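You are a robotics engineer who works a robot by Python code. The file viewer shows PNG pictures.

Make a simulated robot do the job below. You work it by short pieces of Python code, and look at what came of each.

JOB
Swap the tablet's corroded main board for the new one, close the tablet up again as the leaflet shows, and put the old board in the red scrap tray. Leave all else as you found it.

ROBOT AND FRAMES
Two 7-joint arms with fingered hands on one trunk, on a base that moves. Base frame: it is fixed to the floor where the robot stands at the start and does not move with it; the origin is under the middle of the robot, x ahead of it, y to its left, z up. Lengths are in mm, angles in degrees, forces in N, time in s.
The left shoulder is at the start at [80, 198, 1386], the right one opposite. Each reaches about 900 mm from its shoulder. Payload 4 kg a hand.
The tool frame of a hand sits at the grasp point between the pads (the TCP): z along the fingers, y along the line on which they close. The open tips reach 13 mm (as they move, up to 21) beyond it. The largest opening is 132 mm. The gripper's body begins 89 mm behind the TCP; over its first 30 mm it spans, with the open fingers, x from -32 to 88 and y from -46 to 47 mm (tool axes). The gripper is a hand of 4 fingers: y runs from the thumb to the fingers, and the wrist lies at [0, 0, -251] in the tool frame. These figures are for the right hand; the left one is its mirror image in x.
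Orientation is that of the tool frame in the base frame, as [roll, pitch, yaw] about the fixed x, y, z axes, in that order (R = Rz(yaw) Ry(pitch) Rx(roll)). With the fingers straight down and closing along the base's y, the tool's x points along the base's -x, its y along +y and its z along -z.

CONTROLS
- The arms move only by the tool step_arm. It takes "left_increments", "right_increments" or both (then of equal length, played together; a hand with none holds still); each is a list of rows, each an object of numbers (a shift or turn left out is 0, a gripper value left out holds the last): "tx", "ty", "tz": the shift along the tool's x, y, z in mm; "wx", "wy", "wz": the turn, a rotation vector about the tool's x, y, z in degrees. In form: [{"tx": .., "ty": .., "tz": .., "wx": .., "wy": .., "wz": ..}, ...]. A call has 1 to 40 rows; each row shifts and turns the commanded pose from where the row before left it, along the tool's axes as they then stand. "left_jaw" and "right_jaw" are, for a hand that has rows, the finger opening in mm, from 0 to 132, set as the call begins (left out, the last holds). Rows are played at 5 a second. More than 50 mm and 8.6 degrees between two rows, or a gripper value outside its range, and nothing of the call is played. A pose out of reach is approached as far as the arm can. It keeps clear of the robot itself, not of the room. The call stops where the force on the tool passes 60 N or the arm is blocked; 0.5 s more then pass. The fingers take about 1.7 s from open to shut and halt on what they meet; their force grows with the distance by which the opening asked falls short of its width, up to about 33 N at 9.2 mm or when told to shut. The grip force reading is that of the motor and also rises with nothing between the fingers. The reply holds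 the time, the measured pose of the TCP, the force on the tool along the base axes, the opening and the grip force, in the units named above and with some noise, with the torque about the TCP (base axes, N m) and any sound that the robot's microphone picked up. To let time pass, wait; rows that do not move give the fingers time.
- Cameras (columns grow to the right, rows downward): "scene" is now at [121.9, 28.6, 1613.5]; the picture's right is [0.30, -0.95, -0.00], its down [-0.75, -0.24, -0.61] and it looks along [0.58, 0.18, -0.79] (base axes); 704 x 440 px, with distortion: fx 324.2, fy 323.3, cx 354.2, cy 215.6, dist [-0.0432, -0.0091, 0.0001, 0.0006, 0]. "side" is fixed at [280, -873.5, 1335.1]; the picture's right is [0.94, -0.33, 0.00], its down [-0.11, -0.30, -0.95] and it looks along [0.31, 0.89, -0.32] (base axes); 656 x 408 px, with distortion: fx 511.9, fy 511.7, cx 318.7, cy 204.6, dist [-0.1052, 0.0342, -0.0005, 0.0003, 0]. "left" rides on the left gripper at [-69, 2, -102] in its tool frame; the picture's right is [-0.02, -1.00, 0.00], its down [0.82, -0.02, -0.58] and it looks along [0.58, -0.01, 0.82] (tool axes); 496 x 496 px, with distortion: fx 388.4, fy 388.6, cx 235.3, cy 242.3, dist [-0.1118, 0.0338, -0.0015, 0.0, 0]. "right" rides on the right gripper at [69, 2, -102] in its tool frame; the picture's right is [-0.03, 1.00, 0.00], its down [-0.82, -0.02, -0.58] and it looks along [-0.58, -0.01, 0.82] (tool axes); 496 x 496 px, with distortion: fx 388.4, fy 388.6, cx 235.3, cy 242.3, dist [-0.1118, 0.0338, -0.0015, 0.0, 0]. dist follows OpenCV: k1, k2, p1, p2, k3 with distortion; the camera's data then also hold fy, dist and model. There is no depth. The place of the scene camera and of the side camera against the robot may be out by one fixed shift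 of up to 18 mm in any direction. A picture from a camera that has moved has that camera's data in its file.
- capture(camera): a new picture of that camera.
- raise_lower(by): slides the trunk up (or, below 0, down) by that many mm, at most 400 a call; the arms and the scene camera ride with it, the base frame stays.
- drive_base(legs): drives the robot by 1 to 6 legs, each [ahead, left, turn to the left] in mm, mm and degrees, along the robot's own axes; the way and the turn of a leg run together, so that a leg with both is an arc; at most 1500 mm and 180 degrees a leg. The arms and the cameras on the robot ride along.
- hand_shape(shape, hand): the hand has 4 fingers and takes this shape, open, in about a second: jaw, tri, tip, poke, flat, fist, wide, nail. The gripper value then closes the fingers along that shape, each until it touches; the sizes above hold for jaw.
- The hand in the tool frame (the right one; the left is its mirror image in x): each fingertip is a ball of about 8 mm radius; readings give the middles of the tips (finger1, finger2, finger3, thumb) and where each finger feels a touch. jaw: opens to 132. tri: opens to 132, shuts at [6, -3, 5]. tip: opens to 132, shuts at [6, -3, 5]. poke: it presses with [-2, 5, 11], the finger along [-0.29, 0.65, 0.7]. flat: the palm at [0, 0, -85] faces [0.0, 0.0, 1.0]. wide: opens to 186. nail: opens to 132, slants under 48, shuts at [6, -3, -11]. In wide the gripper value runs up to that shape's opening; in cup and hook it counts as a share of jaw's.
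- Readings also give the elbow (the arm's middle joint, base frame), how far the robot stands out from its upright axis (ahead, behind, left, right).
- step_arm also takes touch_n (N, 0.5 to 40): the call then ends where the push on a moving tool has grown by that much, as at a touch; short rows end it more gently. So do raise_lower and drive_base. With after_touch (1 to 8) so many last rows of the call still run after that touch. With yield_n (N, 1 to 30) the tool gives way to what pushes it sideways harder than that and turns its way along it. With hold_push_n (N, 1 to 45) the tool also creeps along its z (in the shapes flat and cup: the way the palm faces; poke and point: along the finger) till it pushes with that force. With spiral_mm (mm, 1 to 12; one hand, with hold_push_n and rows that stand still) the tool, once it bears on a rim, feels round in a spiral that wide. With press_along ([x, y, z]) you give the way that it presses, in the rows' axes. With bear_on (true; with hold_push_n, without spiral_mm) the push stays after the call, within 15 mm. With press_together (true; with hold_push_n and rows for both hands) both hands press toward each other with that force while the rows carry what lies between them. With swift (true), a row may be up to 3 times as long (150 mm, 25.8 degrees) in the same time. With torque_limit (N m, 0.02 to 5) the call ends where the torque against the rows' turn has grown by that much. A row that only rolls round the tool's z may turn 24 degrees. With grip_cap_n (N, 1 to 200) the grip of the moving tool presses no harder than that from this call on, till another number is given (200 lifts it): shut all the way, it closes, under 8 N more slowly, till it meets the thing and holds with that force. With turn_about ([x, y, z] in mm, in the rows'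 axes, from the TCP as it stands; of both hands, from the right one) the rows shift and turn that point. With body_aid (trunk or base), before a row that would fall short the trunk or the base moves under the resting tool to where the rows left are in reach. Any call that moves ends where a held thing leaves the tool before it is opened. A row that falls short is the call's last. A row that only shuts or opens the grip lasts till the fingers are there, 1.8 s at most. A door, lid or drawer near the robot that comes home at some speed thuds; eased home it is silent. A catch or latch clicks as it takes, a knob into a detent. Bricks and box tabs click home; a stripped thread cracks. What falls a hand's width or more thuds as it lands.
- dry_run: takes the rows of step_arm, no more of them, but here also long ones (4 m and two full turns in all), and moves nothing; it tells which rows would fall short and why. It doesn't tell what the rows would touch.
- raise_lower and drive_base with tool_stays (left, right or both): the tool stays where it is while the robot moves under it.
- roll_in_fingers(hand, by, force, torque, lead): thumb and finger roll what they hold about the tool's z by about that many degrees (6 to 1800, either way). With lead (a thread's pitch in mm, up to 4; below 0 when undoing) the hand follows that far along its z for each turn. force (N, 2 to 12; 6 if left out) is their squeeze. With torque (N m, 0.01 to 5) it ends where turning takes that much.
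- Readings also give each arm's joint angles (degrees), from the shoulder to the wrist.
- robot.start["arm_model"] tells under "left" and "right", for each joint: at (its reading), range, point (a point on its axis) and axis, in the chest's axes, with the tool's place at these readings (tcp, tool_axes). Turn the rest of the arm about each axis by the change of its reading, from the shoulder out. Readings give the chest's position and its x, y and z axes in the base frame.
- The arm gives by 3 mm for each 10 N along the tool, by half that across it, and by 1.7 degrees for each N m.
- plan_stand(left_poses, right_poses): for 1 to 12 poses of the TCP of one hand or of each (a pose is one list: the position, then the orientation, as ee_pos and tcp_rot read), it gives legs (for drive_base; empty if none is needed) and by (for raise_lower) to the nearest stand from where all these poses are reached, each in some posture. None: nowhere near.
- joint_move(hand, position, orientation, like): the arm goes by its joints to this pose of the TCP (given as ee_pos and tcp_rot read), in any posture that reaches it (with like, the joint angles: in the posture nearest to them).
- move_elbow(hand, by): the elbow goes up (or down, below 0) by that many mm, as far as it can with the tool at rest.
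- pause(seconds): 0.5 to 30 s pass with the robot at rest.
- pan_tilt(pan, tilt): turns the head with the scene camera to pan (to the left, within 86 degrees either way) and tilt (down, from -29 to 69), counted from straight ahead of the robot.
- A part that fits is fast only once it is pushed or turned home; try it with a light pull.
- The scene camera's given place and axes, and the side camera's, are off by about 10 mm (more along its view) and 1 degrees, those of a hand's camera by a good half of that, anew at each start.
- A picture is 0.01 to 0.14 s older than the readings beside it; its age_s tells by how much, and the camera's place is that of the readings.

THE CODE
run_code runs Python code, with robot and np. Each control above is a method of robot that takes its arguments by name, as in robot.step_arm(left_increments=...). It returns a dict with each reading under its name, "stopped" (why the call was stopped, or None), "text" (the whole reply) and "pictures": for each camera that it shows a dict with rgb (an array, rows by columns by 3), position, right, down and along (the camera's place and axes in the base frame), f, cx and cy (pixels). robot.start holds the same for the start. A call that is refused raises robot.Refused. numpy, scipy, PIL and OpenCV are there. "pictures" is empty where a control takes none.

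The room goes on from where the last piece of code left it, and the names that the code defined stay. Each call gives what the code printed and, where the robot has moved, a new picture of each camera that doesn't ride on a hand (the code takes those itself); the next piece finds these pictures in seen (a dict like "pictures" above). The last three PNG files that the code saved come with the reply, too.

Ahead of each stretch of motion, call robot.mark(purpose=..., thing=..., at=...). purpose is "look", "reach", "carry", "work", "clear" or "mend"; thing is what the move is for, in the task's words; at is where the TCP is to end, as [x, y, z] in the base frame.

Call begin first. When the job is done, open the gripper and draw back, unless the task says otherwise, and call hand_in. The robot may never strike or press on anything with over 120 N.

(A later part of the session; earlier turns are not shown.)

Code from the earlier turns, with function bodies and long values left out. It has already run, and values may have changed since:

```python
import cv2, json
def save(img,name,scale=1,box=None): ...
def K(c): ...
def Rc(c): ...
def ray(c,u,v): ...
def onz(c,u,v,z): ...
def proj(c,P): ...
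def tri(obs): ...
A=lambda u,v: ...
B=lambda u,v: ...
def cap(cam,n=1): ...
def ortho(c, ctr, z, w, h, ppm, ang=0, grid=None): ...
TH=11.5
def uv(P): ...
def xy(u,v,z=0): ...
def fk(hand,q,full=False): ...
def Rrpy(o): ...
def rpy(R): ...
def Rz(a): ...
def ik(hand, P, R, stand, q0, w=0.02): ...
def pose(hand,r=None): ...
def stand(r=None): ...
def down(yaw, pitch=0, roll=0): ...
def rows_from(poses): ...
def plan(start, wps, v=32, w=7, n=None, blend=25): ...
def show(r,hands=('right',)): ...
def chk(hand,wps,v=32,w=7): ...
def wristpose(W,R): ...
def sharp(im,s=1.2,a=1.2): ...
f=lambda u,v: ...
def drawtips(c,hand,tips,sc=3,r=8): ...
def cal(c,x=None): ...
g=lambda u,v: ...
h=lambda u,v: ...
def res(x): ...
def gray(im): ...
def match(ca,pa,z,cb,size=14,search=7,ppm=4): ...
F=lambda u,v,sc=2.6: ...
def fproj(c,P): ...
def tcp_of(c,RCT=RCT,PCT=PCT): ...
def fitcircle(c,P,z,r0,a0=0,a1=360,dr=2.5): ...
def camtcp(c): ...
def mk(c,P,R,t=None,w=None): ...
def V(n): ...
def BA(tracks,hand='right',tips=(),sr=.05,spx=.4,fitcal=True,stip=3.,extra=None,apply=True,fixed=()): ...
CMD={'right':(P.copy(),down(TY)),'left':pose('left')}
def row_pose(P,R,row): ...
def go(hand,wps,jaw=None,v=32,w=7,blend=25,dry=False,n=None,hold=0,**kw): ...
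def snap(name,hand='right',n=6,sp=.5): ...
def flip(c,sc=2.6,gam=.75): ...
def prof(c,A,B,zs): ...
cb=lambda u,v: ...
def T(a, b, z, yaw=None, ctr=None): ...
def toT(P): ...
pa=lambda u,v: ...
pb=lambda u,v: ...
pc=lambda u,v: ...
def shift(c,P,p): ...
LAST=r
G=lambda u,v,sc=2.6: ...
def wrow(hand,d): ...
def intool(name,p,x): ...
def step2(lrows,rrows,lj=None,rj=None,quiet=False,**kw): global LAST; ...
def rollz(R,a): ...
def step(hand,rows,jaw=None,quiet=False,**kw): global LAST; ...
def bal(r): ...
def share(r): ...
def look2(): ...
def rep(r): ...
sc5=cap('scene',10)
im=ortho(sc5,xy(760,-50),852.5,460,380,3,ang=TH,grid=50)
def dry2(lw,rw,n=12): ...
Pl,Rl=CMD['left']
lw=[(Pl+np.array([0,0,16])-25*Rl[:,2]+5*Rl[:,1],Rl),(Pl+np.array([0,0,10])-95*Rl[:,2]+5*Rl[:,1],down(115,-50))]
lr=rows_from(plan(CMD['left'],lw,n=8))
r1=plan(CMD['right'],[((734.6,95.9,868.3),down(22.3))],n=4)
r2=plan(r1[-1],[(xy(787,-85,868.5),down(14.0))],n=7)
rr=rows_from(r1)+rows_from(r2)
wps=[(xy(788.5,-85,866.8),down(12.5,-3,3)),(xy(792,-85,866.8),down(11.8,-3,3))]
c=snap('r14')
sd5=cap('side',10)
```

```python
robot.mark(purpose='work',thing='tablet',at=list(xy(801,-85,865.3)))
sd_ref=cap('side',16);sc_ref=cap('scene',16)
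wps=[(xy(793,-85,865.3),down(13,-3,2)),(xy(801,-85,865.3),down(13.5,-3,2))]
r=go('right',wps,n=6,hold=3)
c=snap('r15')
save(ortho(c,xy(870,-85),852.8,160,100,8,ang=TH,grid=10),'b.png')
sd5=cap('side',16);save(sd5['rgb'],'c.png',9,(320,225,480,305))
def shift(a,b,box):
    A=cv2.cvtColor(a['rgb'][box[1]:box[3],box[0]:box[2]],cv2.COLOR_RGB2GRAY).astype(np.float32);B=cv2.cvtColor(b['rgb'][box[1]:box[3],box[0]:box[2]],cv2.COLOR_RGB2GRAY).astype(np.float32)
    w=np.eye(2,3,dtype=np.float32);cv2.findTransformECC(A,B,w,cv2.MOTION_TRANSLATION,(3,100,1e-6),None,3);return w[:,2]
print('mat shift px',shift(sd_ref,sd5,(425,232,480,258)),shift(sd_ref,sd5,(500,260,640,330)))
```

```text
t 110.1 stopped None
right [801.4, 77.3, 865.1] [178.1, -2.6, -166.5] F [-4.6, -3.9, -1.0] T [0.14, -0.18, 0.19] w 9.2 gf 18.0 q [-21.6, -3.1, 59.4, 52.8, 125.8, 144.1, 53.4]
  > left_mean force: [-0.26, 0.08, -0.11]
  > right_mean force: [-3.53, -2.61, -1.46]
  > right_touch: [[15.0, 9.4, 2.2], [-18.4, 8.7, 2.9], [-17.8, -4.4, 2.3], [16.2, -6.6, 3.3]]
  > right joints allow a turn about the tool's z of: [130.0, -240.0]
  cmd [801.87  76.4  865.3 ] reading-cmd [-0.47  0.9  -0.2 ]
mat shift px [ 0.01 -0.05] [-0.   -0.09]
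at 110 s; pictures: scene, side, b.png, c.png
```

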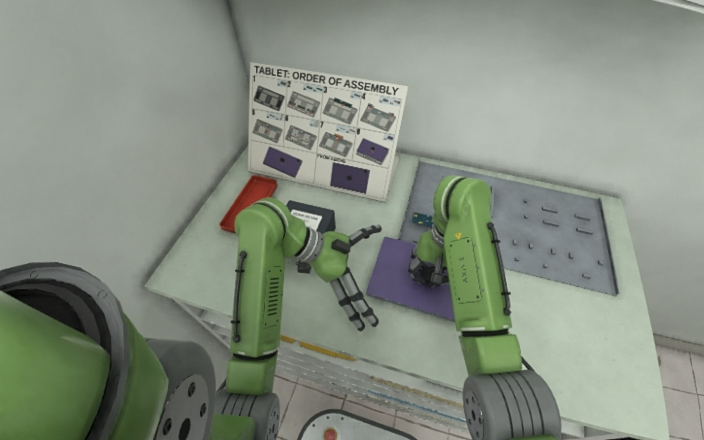

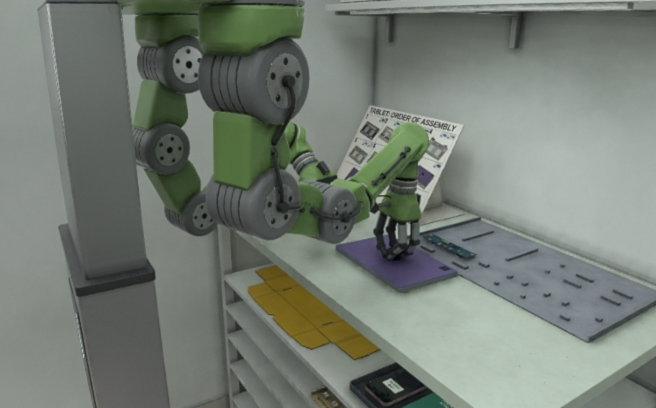

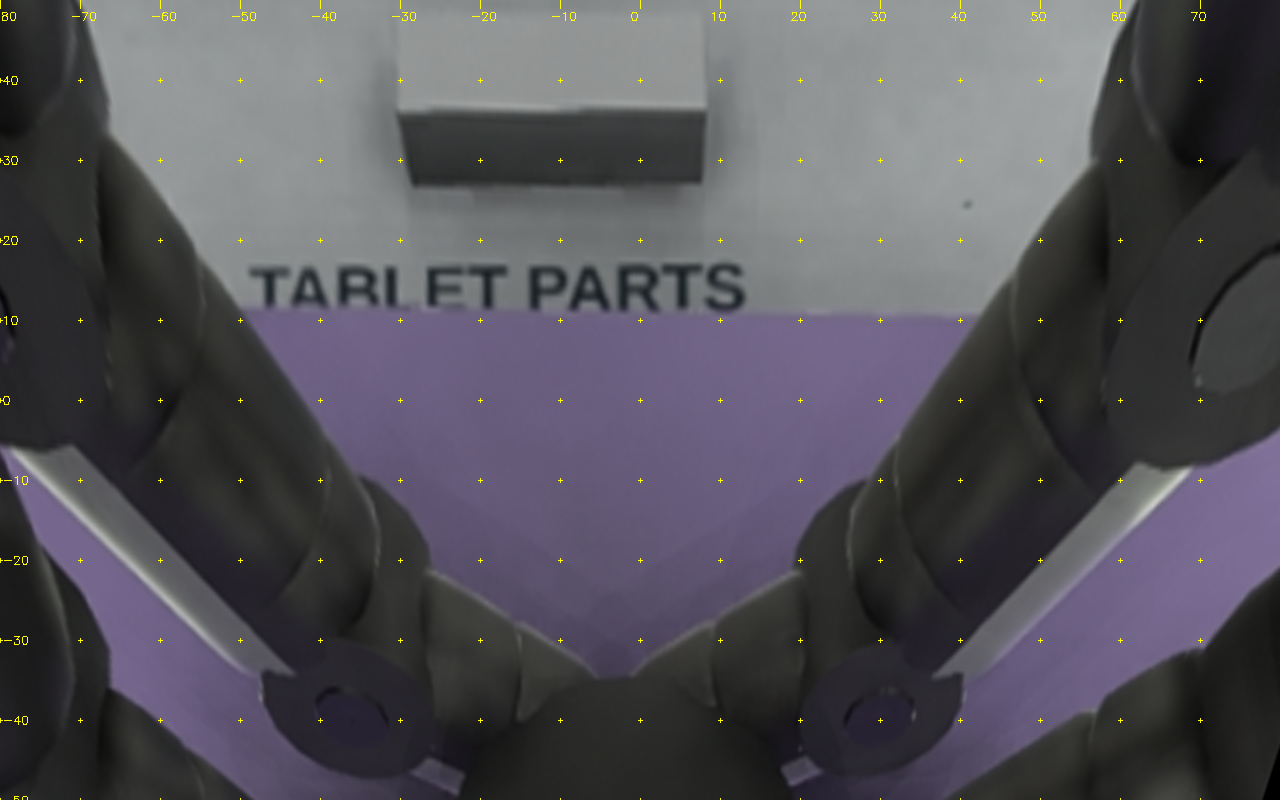

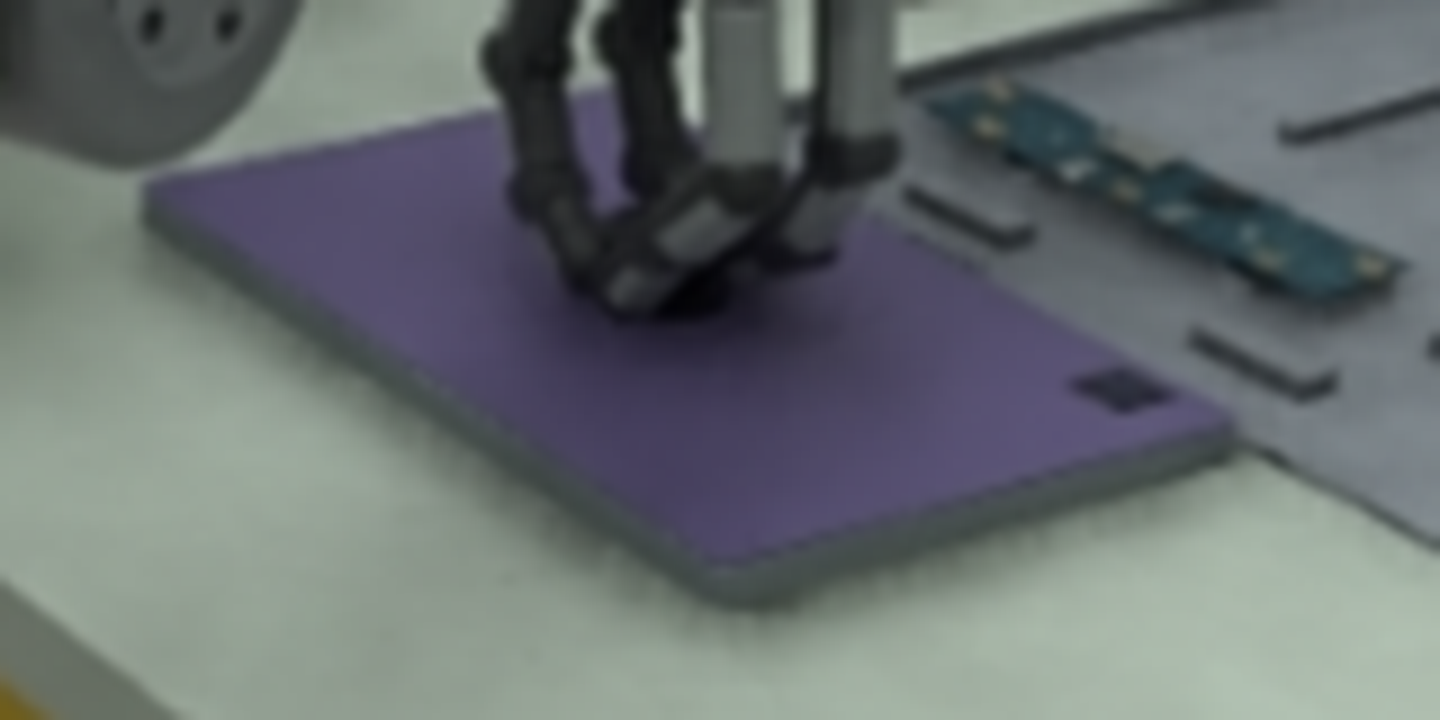

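```python
r=go('right',[(xy(807,-85.5,865.0),down(13.5,-3,2))],n=4,hold=3)
sd5=cap('side',16);save(sd5['rgb'],'c.png',9,(320,225,480,305))
print('mat shift px',shift(sd_ref,sd5,(425,232,480,258)),shift(sd_ref,sd5,(500,260,640,330)))
c=snap('r16')
save(ortho(c,xy(870,-85),852.8,160,100,8,ang=TH,grid=10),'b.png')
print(r['right_fingertips'])
```

```text
t 111.6 stopped None
right [806.4, 77.4, 864.4] [178.1, -2.8, -166.3] F [-4.9, -0.7, -1.9] T [0.1, -0.07, 0.27] w 9.3 gf 18.0 q [-21.3, -1.7, 58.7, 51.9, 126.0, 143.8, 53.2]
  > left_mean force: [-0.21, 0.39, -0.08]
  > right_mean force: [-5.65, -0.56, -2.61]
  > right_touch: [[14.7, 10.2, 2.1], [-18.3, 9.0, 2.4], [-17.6, -4.3, 0.3], [15.5, -5.8, 3.2]]
  > right joints allow a turn about the tool's z of: [130.0, -240.0]
  cmd [807.85  77.11 865.  ] reading-cmd [-1.45  0.29 -0.6 ]
mat shift px [ 0.73 -0.29] [ 0.06 -0.27]
[[18.4, 9.8, 3.3], [-18.2, 8.6, 1.6], [-17.8, -4.3, 2.0], [20.4, -5.8, 2.4]]
at 112 s; pictures: scene, side, c.png, b.png
```

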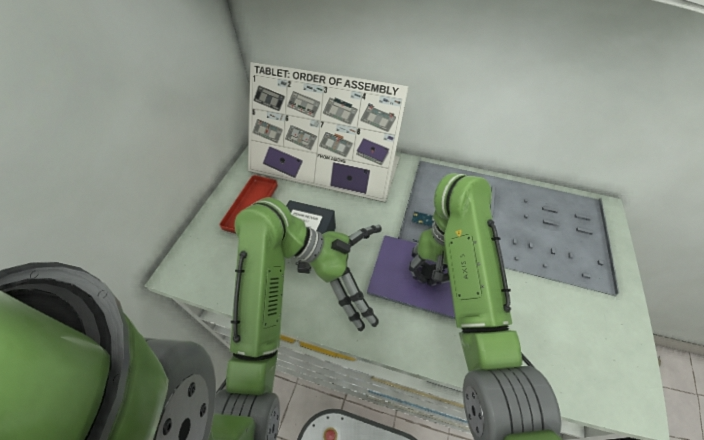

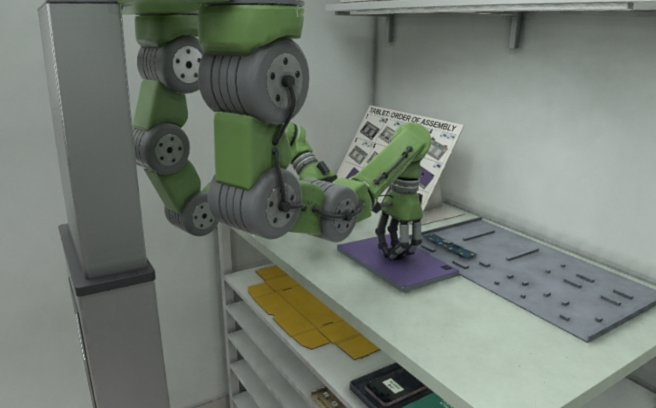

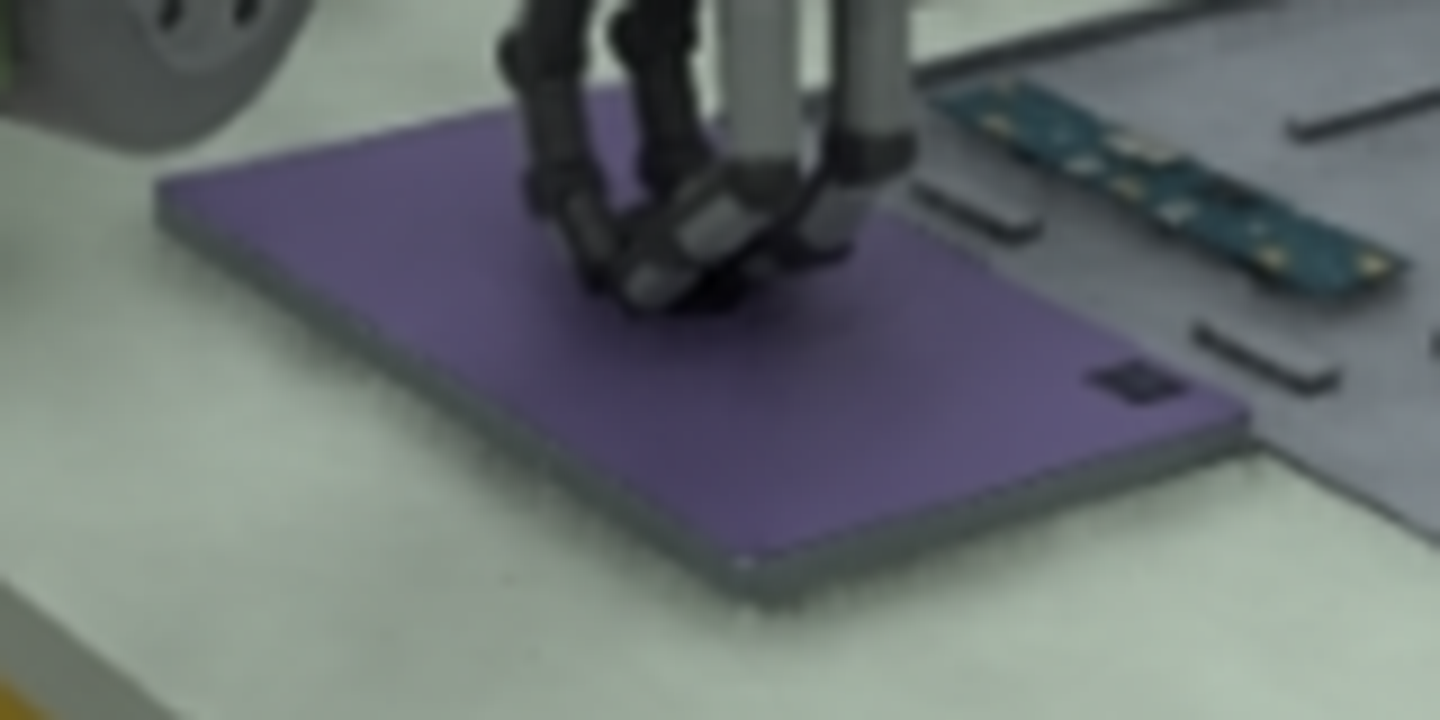

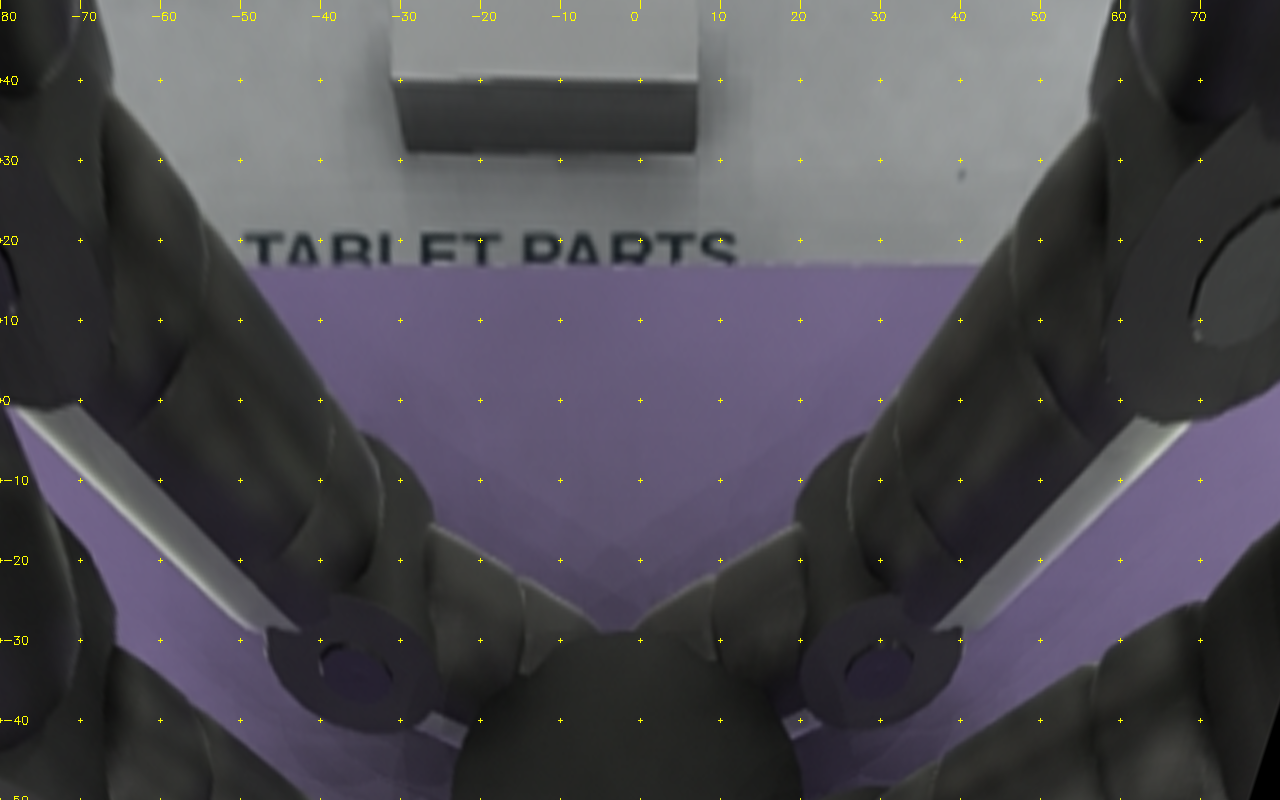

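```python
sc5=cap('scene',16)
Pl,Rl=pose('left');print(LAST['left_fingertips'])
def planeview(c,P,R,x,ys=(-130,130),zs=(-150,30),ppm=4):
    Y,Z=np.meshgrid(np.arange(ys[0],ys[1],1/ppm),np.arange(zs[0],zs[1],1/ppm))
    W=P+np.dstack([np.full(Y.shape,x),Y,Z]).reshape(-1,3)@R.T
    q=(W-np.array(c['position']))@Rc(c)
    xx=q[:,0]/q[:,2];yy=q[:,1]/q[:,2];r2=xx*xx+yy*yy;k1,k2,p1,p2,k3=c['dist'];f=1+k1*r2+k2*r2*r2
    im=cv2.remap(c['rgb'],(xx*f*c['f']+c['cx']).reshape(Y.shape).astype(np.float32),(yy*f*c['fy']+c['cy']).reshape(Y.shape).astype(np.float32),cv2.INTER_CUBIC)
    for g in range(-200,200,20):
        for h in range(-200,200,20):
            cv2.drawMarker(im,(int((g-ys[0])*ppm),int((h-zs[0])*ppm)),(255,255,0),cv2.MARKER_CROSS,5,1)
        cv2.putText(im,str(g),(int((g-ys[0])*ppm)-10,12),0,.4,(255,255,0),1);cv2.putText(im,str(g),(2,int((g-zs[0])*ppm)+4),0,.4,(255,255,0),1)
    return im
save(planeview(sc5,Pl,Rl,18,ppm=5),'a.png')
c=snap('l9','left');save(flip(c,2),'b.png')
sd5=cap('side',10);save(sd5['rgb'],'c.png',8,(270,130,440,300))
```

```text
[[-17.9, 103.1, -12.8], [17.6, 101.6, -12.6], [18.6, -102.7, -12.5], [-19.4, -100.6, -14.3]]
at 112 s; pictures: a.png, b.png, c.png
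```

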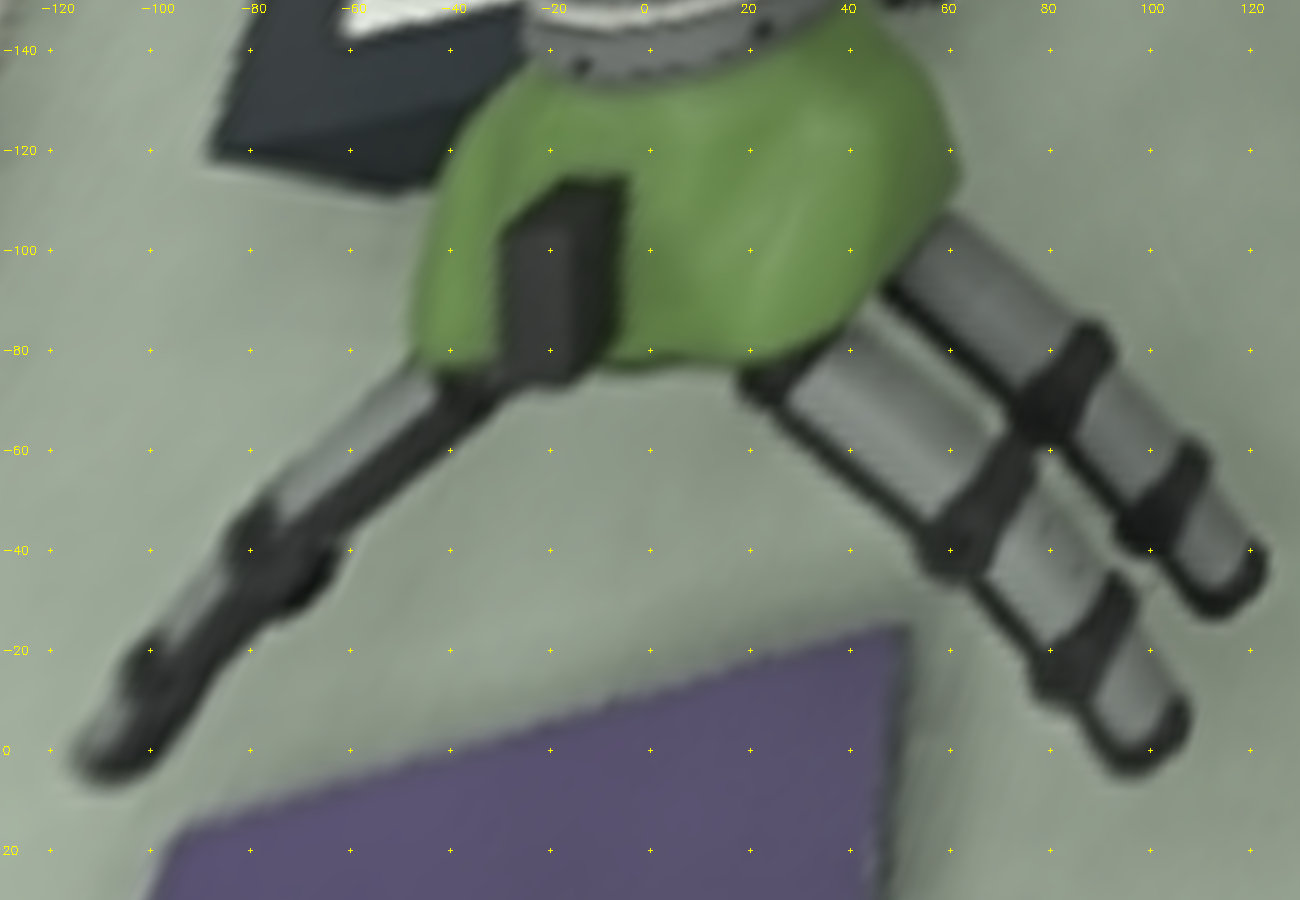

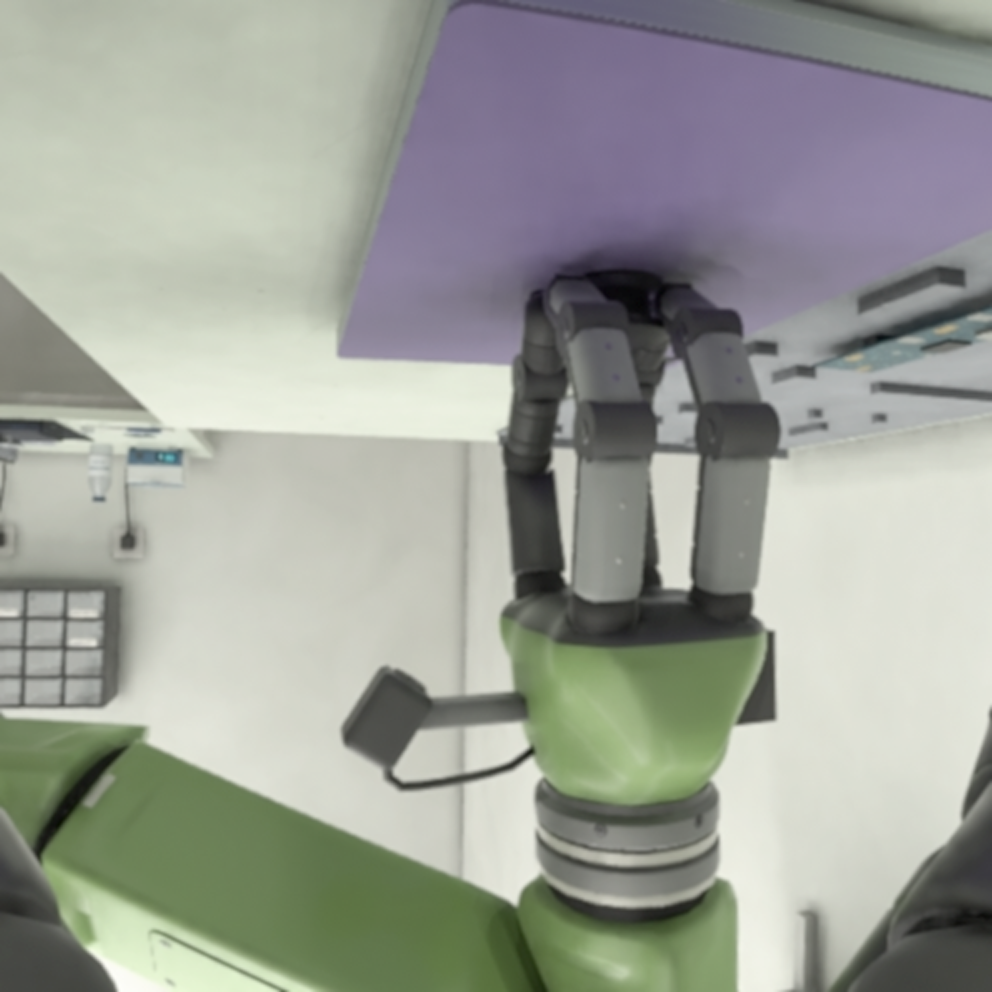

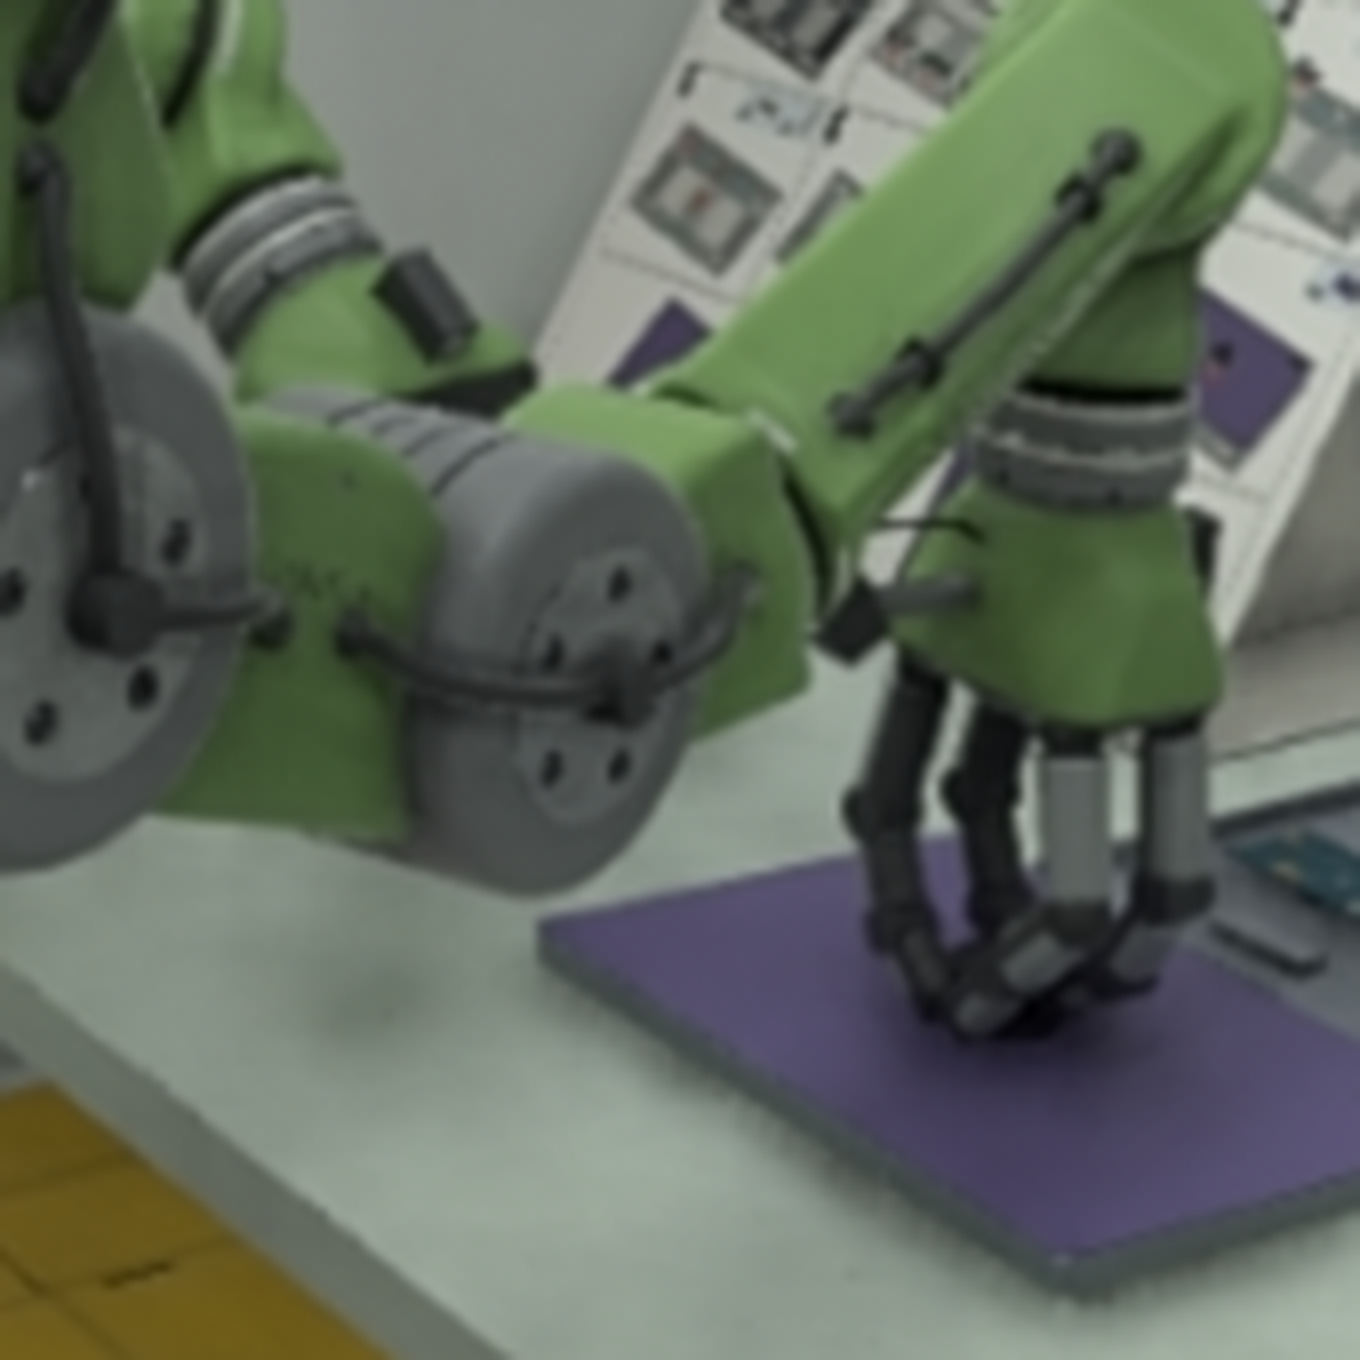

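```python
def vblock(K,ty,lean=51,ytip=95,ztip=-8,zball=850,back=0):
    C=T(-122.5,-81,0,ty,K);az=np.radians(ty-45);d=np.array([np.cos(az),np.sin(az),0])
    R=down(ty-45+180,-lean)
    mid=C+d*(ytip-8*np.sqrt(2)-back);mid[2]=zball
    return mid-R@np.array([-18,0,ztip]),R,d
for (ku,kv,dy) in [(795,-85,0),(780,-85,-8),(775,-65,-14),(768,-55,-20)]:
    K=xy(ku,kv)[:2];ty=TH+dy
    P,R,d=vblock(K,ty,back=0);Pp=P-d*22+[0,0,10]
    t=dry2([(Pp,R),(P-d*10+[0,0,-8],R)],[(np.r_[K,866],down(ty+2))],n=10)
    q,e=ik('left',P,R,stand(),LAST['left_joint angles'])
    print(ku,kv,dy,uv(P),uv(P-251*R[:,2]),q,t.split('\n')[0][:300])
```

```text
795 -85 0 [785.58 -34.08 858.95] [ 647.65  103.85 1016.91] [  -7.55  -23.29   18.59  112.91   53.4   -79.33 -106.3 ] every row is in reach
780 -85 -8 [777.76 -33.27 858.95] [ 660.37  122.52 1016.91] [  -3.23  -21.57   19.06  110.9    63.9   -87.92 -113.19] every row is in reach
775 -65 -14 [778.18 -13.32 858.95] [ 677.71  153.89 1016.91] [   3.28  -18.71   19.51  107.77   74.08  -98.3  -117.9 ] every row is in reach
768 -55 -20 [776.56  -3.93 858.95] [ 694.13  172.86 1016.91] [   6.68  -15.7    19.82  104.47   81.65 -107.03 -120.1 ] every row is in reach
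at 112 s; pictures: scene, side
```

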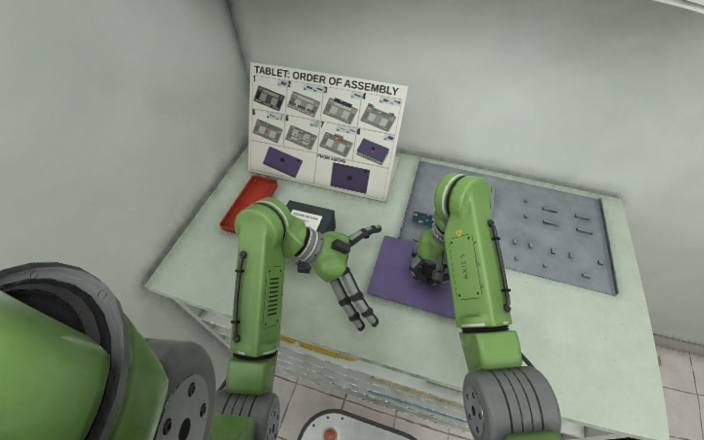

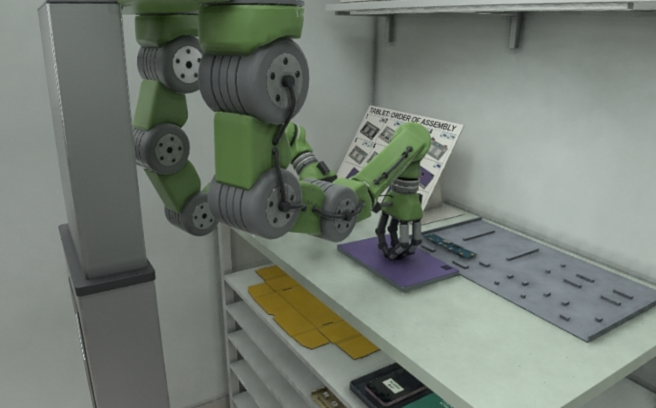

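```python
K=xy(805.5,-83.5)[:2];TC=K.copy();TY=11.5
P,RV,dV=vblock(K,TY,back=13)
robot.mark(purpose='reach',thing='tablet frame',at=list(P))
Pa=P+[0,0,2.5]
wps=[(P-dV*18+[0,0,28],down(141,-51)),(Pa,RV)]
print(go('left',wps,dry=True))
r=go('left',wps,jaw=174,grip_cap_n=200)
r=step('left',[wrow('left',[0,0,-2])]*6,touch_n=4)
print(r['text'][:300]);print(r['left_fingertips'],r['left_touch'])
look2()
sc5=cap('scene',10);save(ortho(sc5,xy(780,-50),852.5,400,340,3,ang=TH,grid=50),'b.png')
```

```text
7 rows: every row is in reach
True
t 113.4 stopped None
left [776.9, 132.6, 860.8] [-179.3, -51.0, -34.4] F [-0.1, -1.1, 0.5] T [0.01, -0.02, -0.03] w 173.1 gf 0.1 q [-5.4, -21.5, 15.2, 115.5, 55.3, -81.5, -107.4]
  > right_touch: [[14.6, 10.0, 2.3], [-17.7, 8.0, 2.6], [-18.5, -5.0, 1.3], [15.8, -6.9, 3.0]]
  > left joints allow a turn about the tool's z of: [60.0, -290.0]
  cmd [775.75 133.96 861.45] reading-cmd [ 1.15 -1.36 -0.65]
t 115.0 stopped stopped in row 6 (left hand): the force on the tool changed by as much as was asked; the commanded pose now lies on the row's line, as far along as the tool got
left [776.5, 132.0, 857.4] [-179.9, -51.2, -33.8] F [-0.8, -0.1, 2.0] T [-0.11, 0.1, 0.01] w 172.1 gf 0.1 q [-5.1, -21.4, 14.8, 114.8, 55.7, -80.8, -108.2]
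  > left_touch: [[-24.3, 94.5, -2.9], -, -, -]
  > right_touch: [[14.8, 8.9, 2.5], [-18.0, 8.1, 1.2], [-18.3, -5.5, 2.4], [16.5, -5.8, 1.0]]
  > left joints allow a turn about the tool's z of: [60.0, -290.0]
  > stopped in row 6 (left hand): the force on the tool changed by as much as was asked; the commanded pose now lies on the row's line, as far along as the tool got
  cmd [775.75 133.96 856.27] reading-cmd [ 0.75 -1.96  1.13]
time_s: 115.0
left_ee_pos: [776.5, 132.0, 857.4]
left_tcp_rot: [-179.9, -51.2, -33.8]
left_ft_force: [-0.8, -0.1, 2.0]
left_ft_torque: [-0.11, 0.1, 0.01]
left_grip_width: 172.1
left_grip_force: 0.1
left_shape: wide
left_fingertips: [[-18.2, 94.3, -8.4], [17.9, 93.6, -7.0], [18.4, -94.1, -8.2], [-17.
[[-18.2, 94.3, -8.4], [17.9, 93.6, -7.0], [18.4, -94.1, -8.2], [-17.8, -95.4, -8.4]] [[-24.3, 94.5, -2.9], None, None, None]
at 115 s; pictures: scene, side, a.png, c.png, b.png
```

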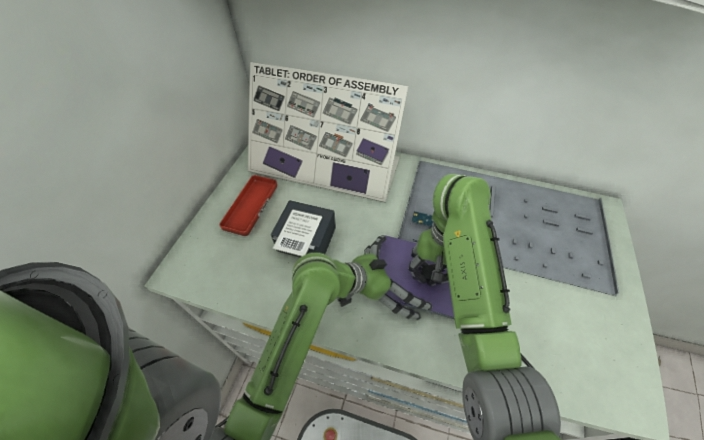

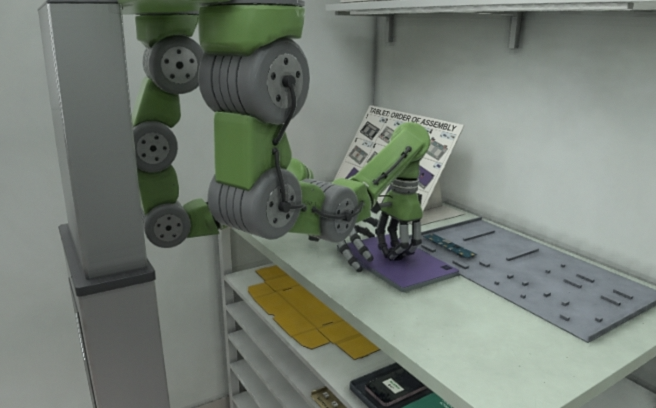

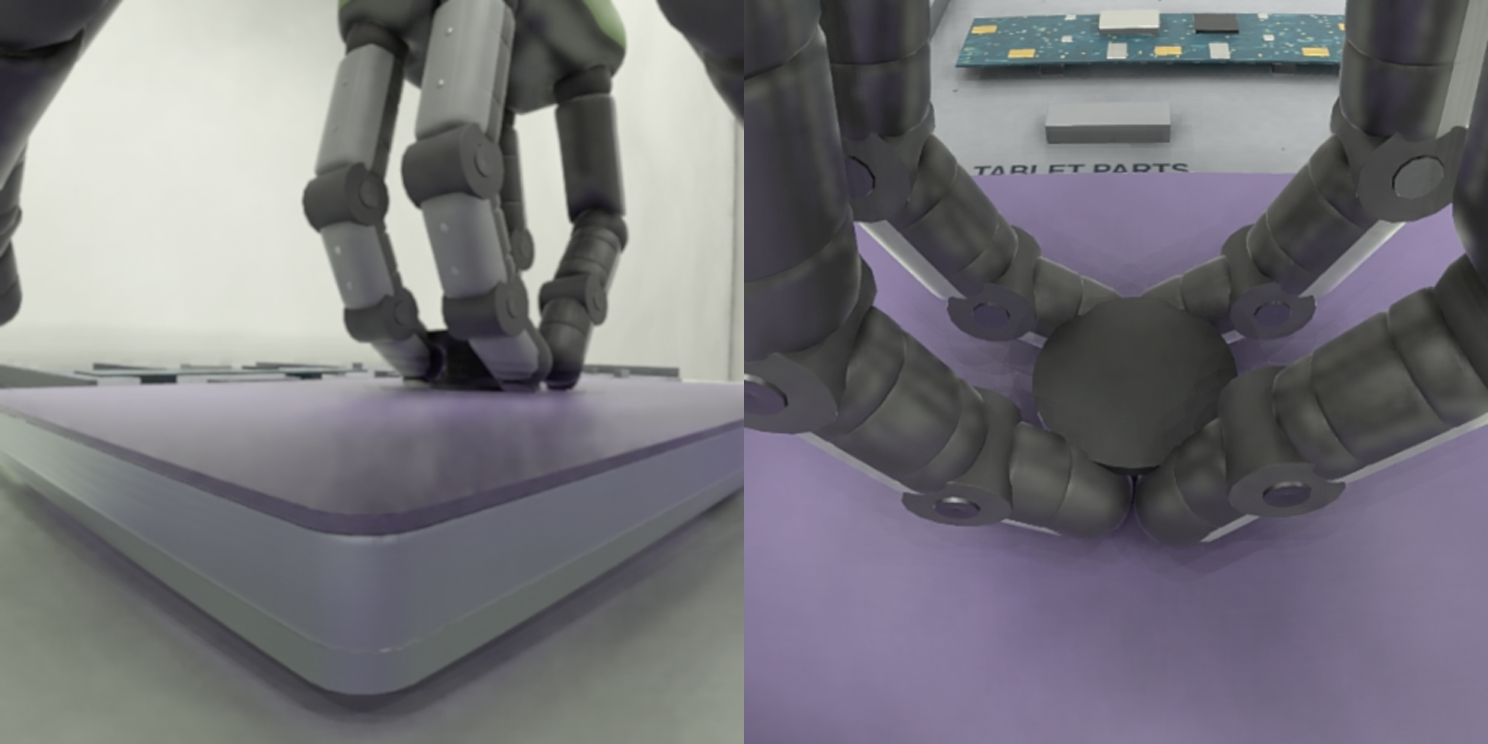

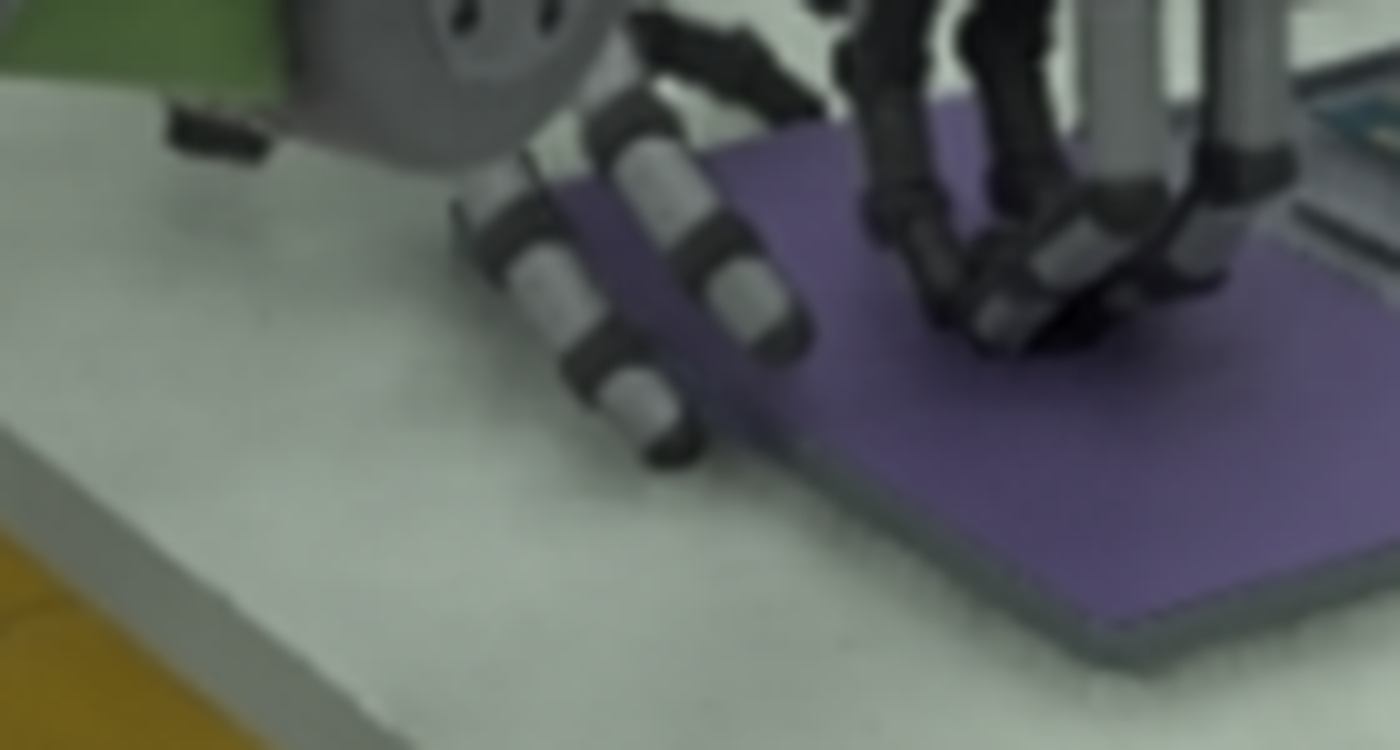

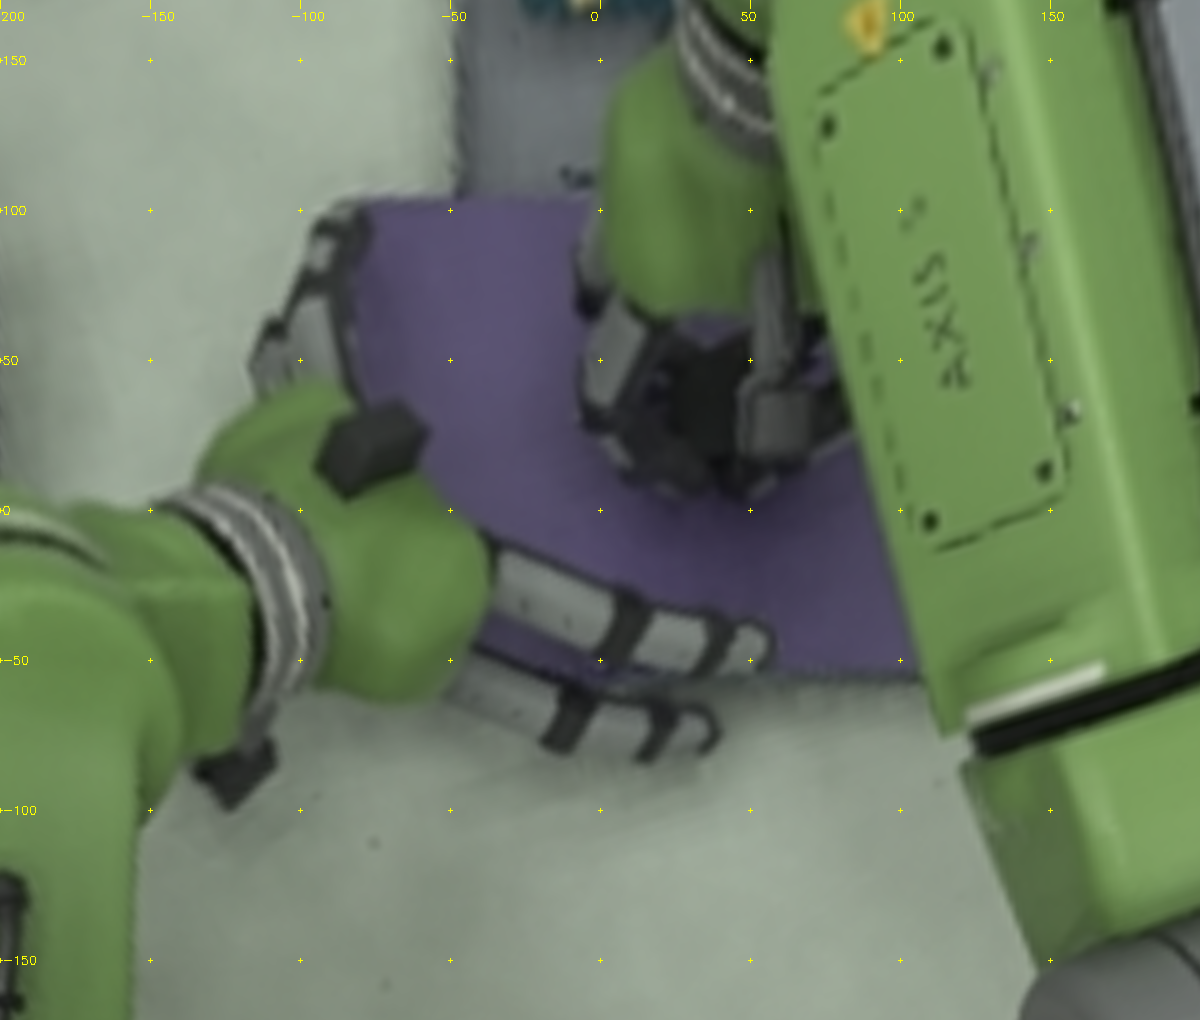

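```python
robot.mark(purpose='work',thing='back cover',at=list(CMD['right'][0]-dV*21))
def both(dl,dr,n=5,hold=3,Rr=None,Rl=None,lj=None,rj=None,**kw):
    lr=rows_from(plan(CMD['left'],[(CMD['left'][0]+np.array(dl,float),CMD['left'][1] if Rl is None else Rl)],n=n))+[{'tz':0.}]*hold
    rr=rows_from(plan(CMD['right'],[(CMD['right'][0]+np.array(dr,float),CMD['right'][1] if Rr is None else Rr)],n=n))+[{'tz':0.}]*hold
    return step2(lr,rr,lj,rj,**kw)
def vrep(r):
    eV=np.array([-dV[1],dV[0],0])
    for h in ('left','right'):
        F=np.array(r.get(h+'_mean force',r[h+'_ft_force']));M=np.array(r[h+'_ft_torque'])
        print(h,'F along d %.1f left %.1f up %.1f'%(F@dV,F@eV,F[2]),' M d %.2f e %.2f z %.2f'%(M@dV,M@eV,M[2]),r[h+'_fingertips'],'gf',r[h+'_grip_force'])
    for l in r['text'].split('\n'):
        if 'sound' in l or 'heard' in l or 'click' in l: print(l)
r=both([0,0,-5.5],-dV*21+[0,0,0.5],n=7,Rr=down(13.0))
vrep(r);look2()
```

```text
t 117.5 stopped None
left [776.6, 132.5, 853.9] [180.0, -51.2, -33.8] F [-2.1, 0.8, 12.0] T [-0.07, 0.34, -0.1] w 174.3 gf 0.0 q [-4.9, -21.3, 14.7, 114.4, 55.9, -80.5, -108.7]
right [790.5, 88.4, 865.6] [-179.8, -0.1, -167.1] F [5.0, -3.8, -3.1] T [0.12, 0.17, -0.06] w 9.3 gf 18.0 q [-25.2, -5.0, 59.5, 55.9, 123.6, 143.1, 57.3]
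  > left_mean force: [-2.22, 1.57, 10.43]
  > left_touch: [[-21.7, 97.7, -6.3], -, -, [-20.3, -99.1, -5.8]]
  > right_mean force: [5.13, -3.59, -2.81]
  > right_touch: [[14.4, 9.0, 3.6], [-17.3, 8.5, 0.8], [-18.1, -5.8, 2.3], [17.1, -5.3, 2.1]]
  > left joints allow a turn about the tool's z of: [60.0, -290.0]
  > right joints allow a turn about the tool's z of: [130.0, -240.0]
  cmd [775.75 133.96 850.77] [790.33  88.7  865.5 ]
left F along d -2.7 left 0.1 up 10.4  M d -0.25 e 0.24 z -0.10 [[-18.0, 96.5, -9.0], [17.9, 93.6, -7.0], [18.4, -94.1, -8.2], [-17.8, -96.2, -10.1]] gf 0.0
right F along d 6.3 left -0.2 up -2.8  M d 0.01 e 0.21 z -0.06 [[18.4, 9.8, 3.3], [-18.2, 8.2, 2.2], [-17.3, -6.2, 2.1], [20.9, -5.7, 1.6]] gf 18.0
at 117 s; pictures: scene, side, a.png, c.png
```

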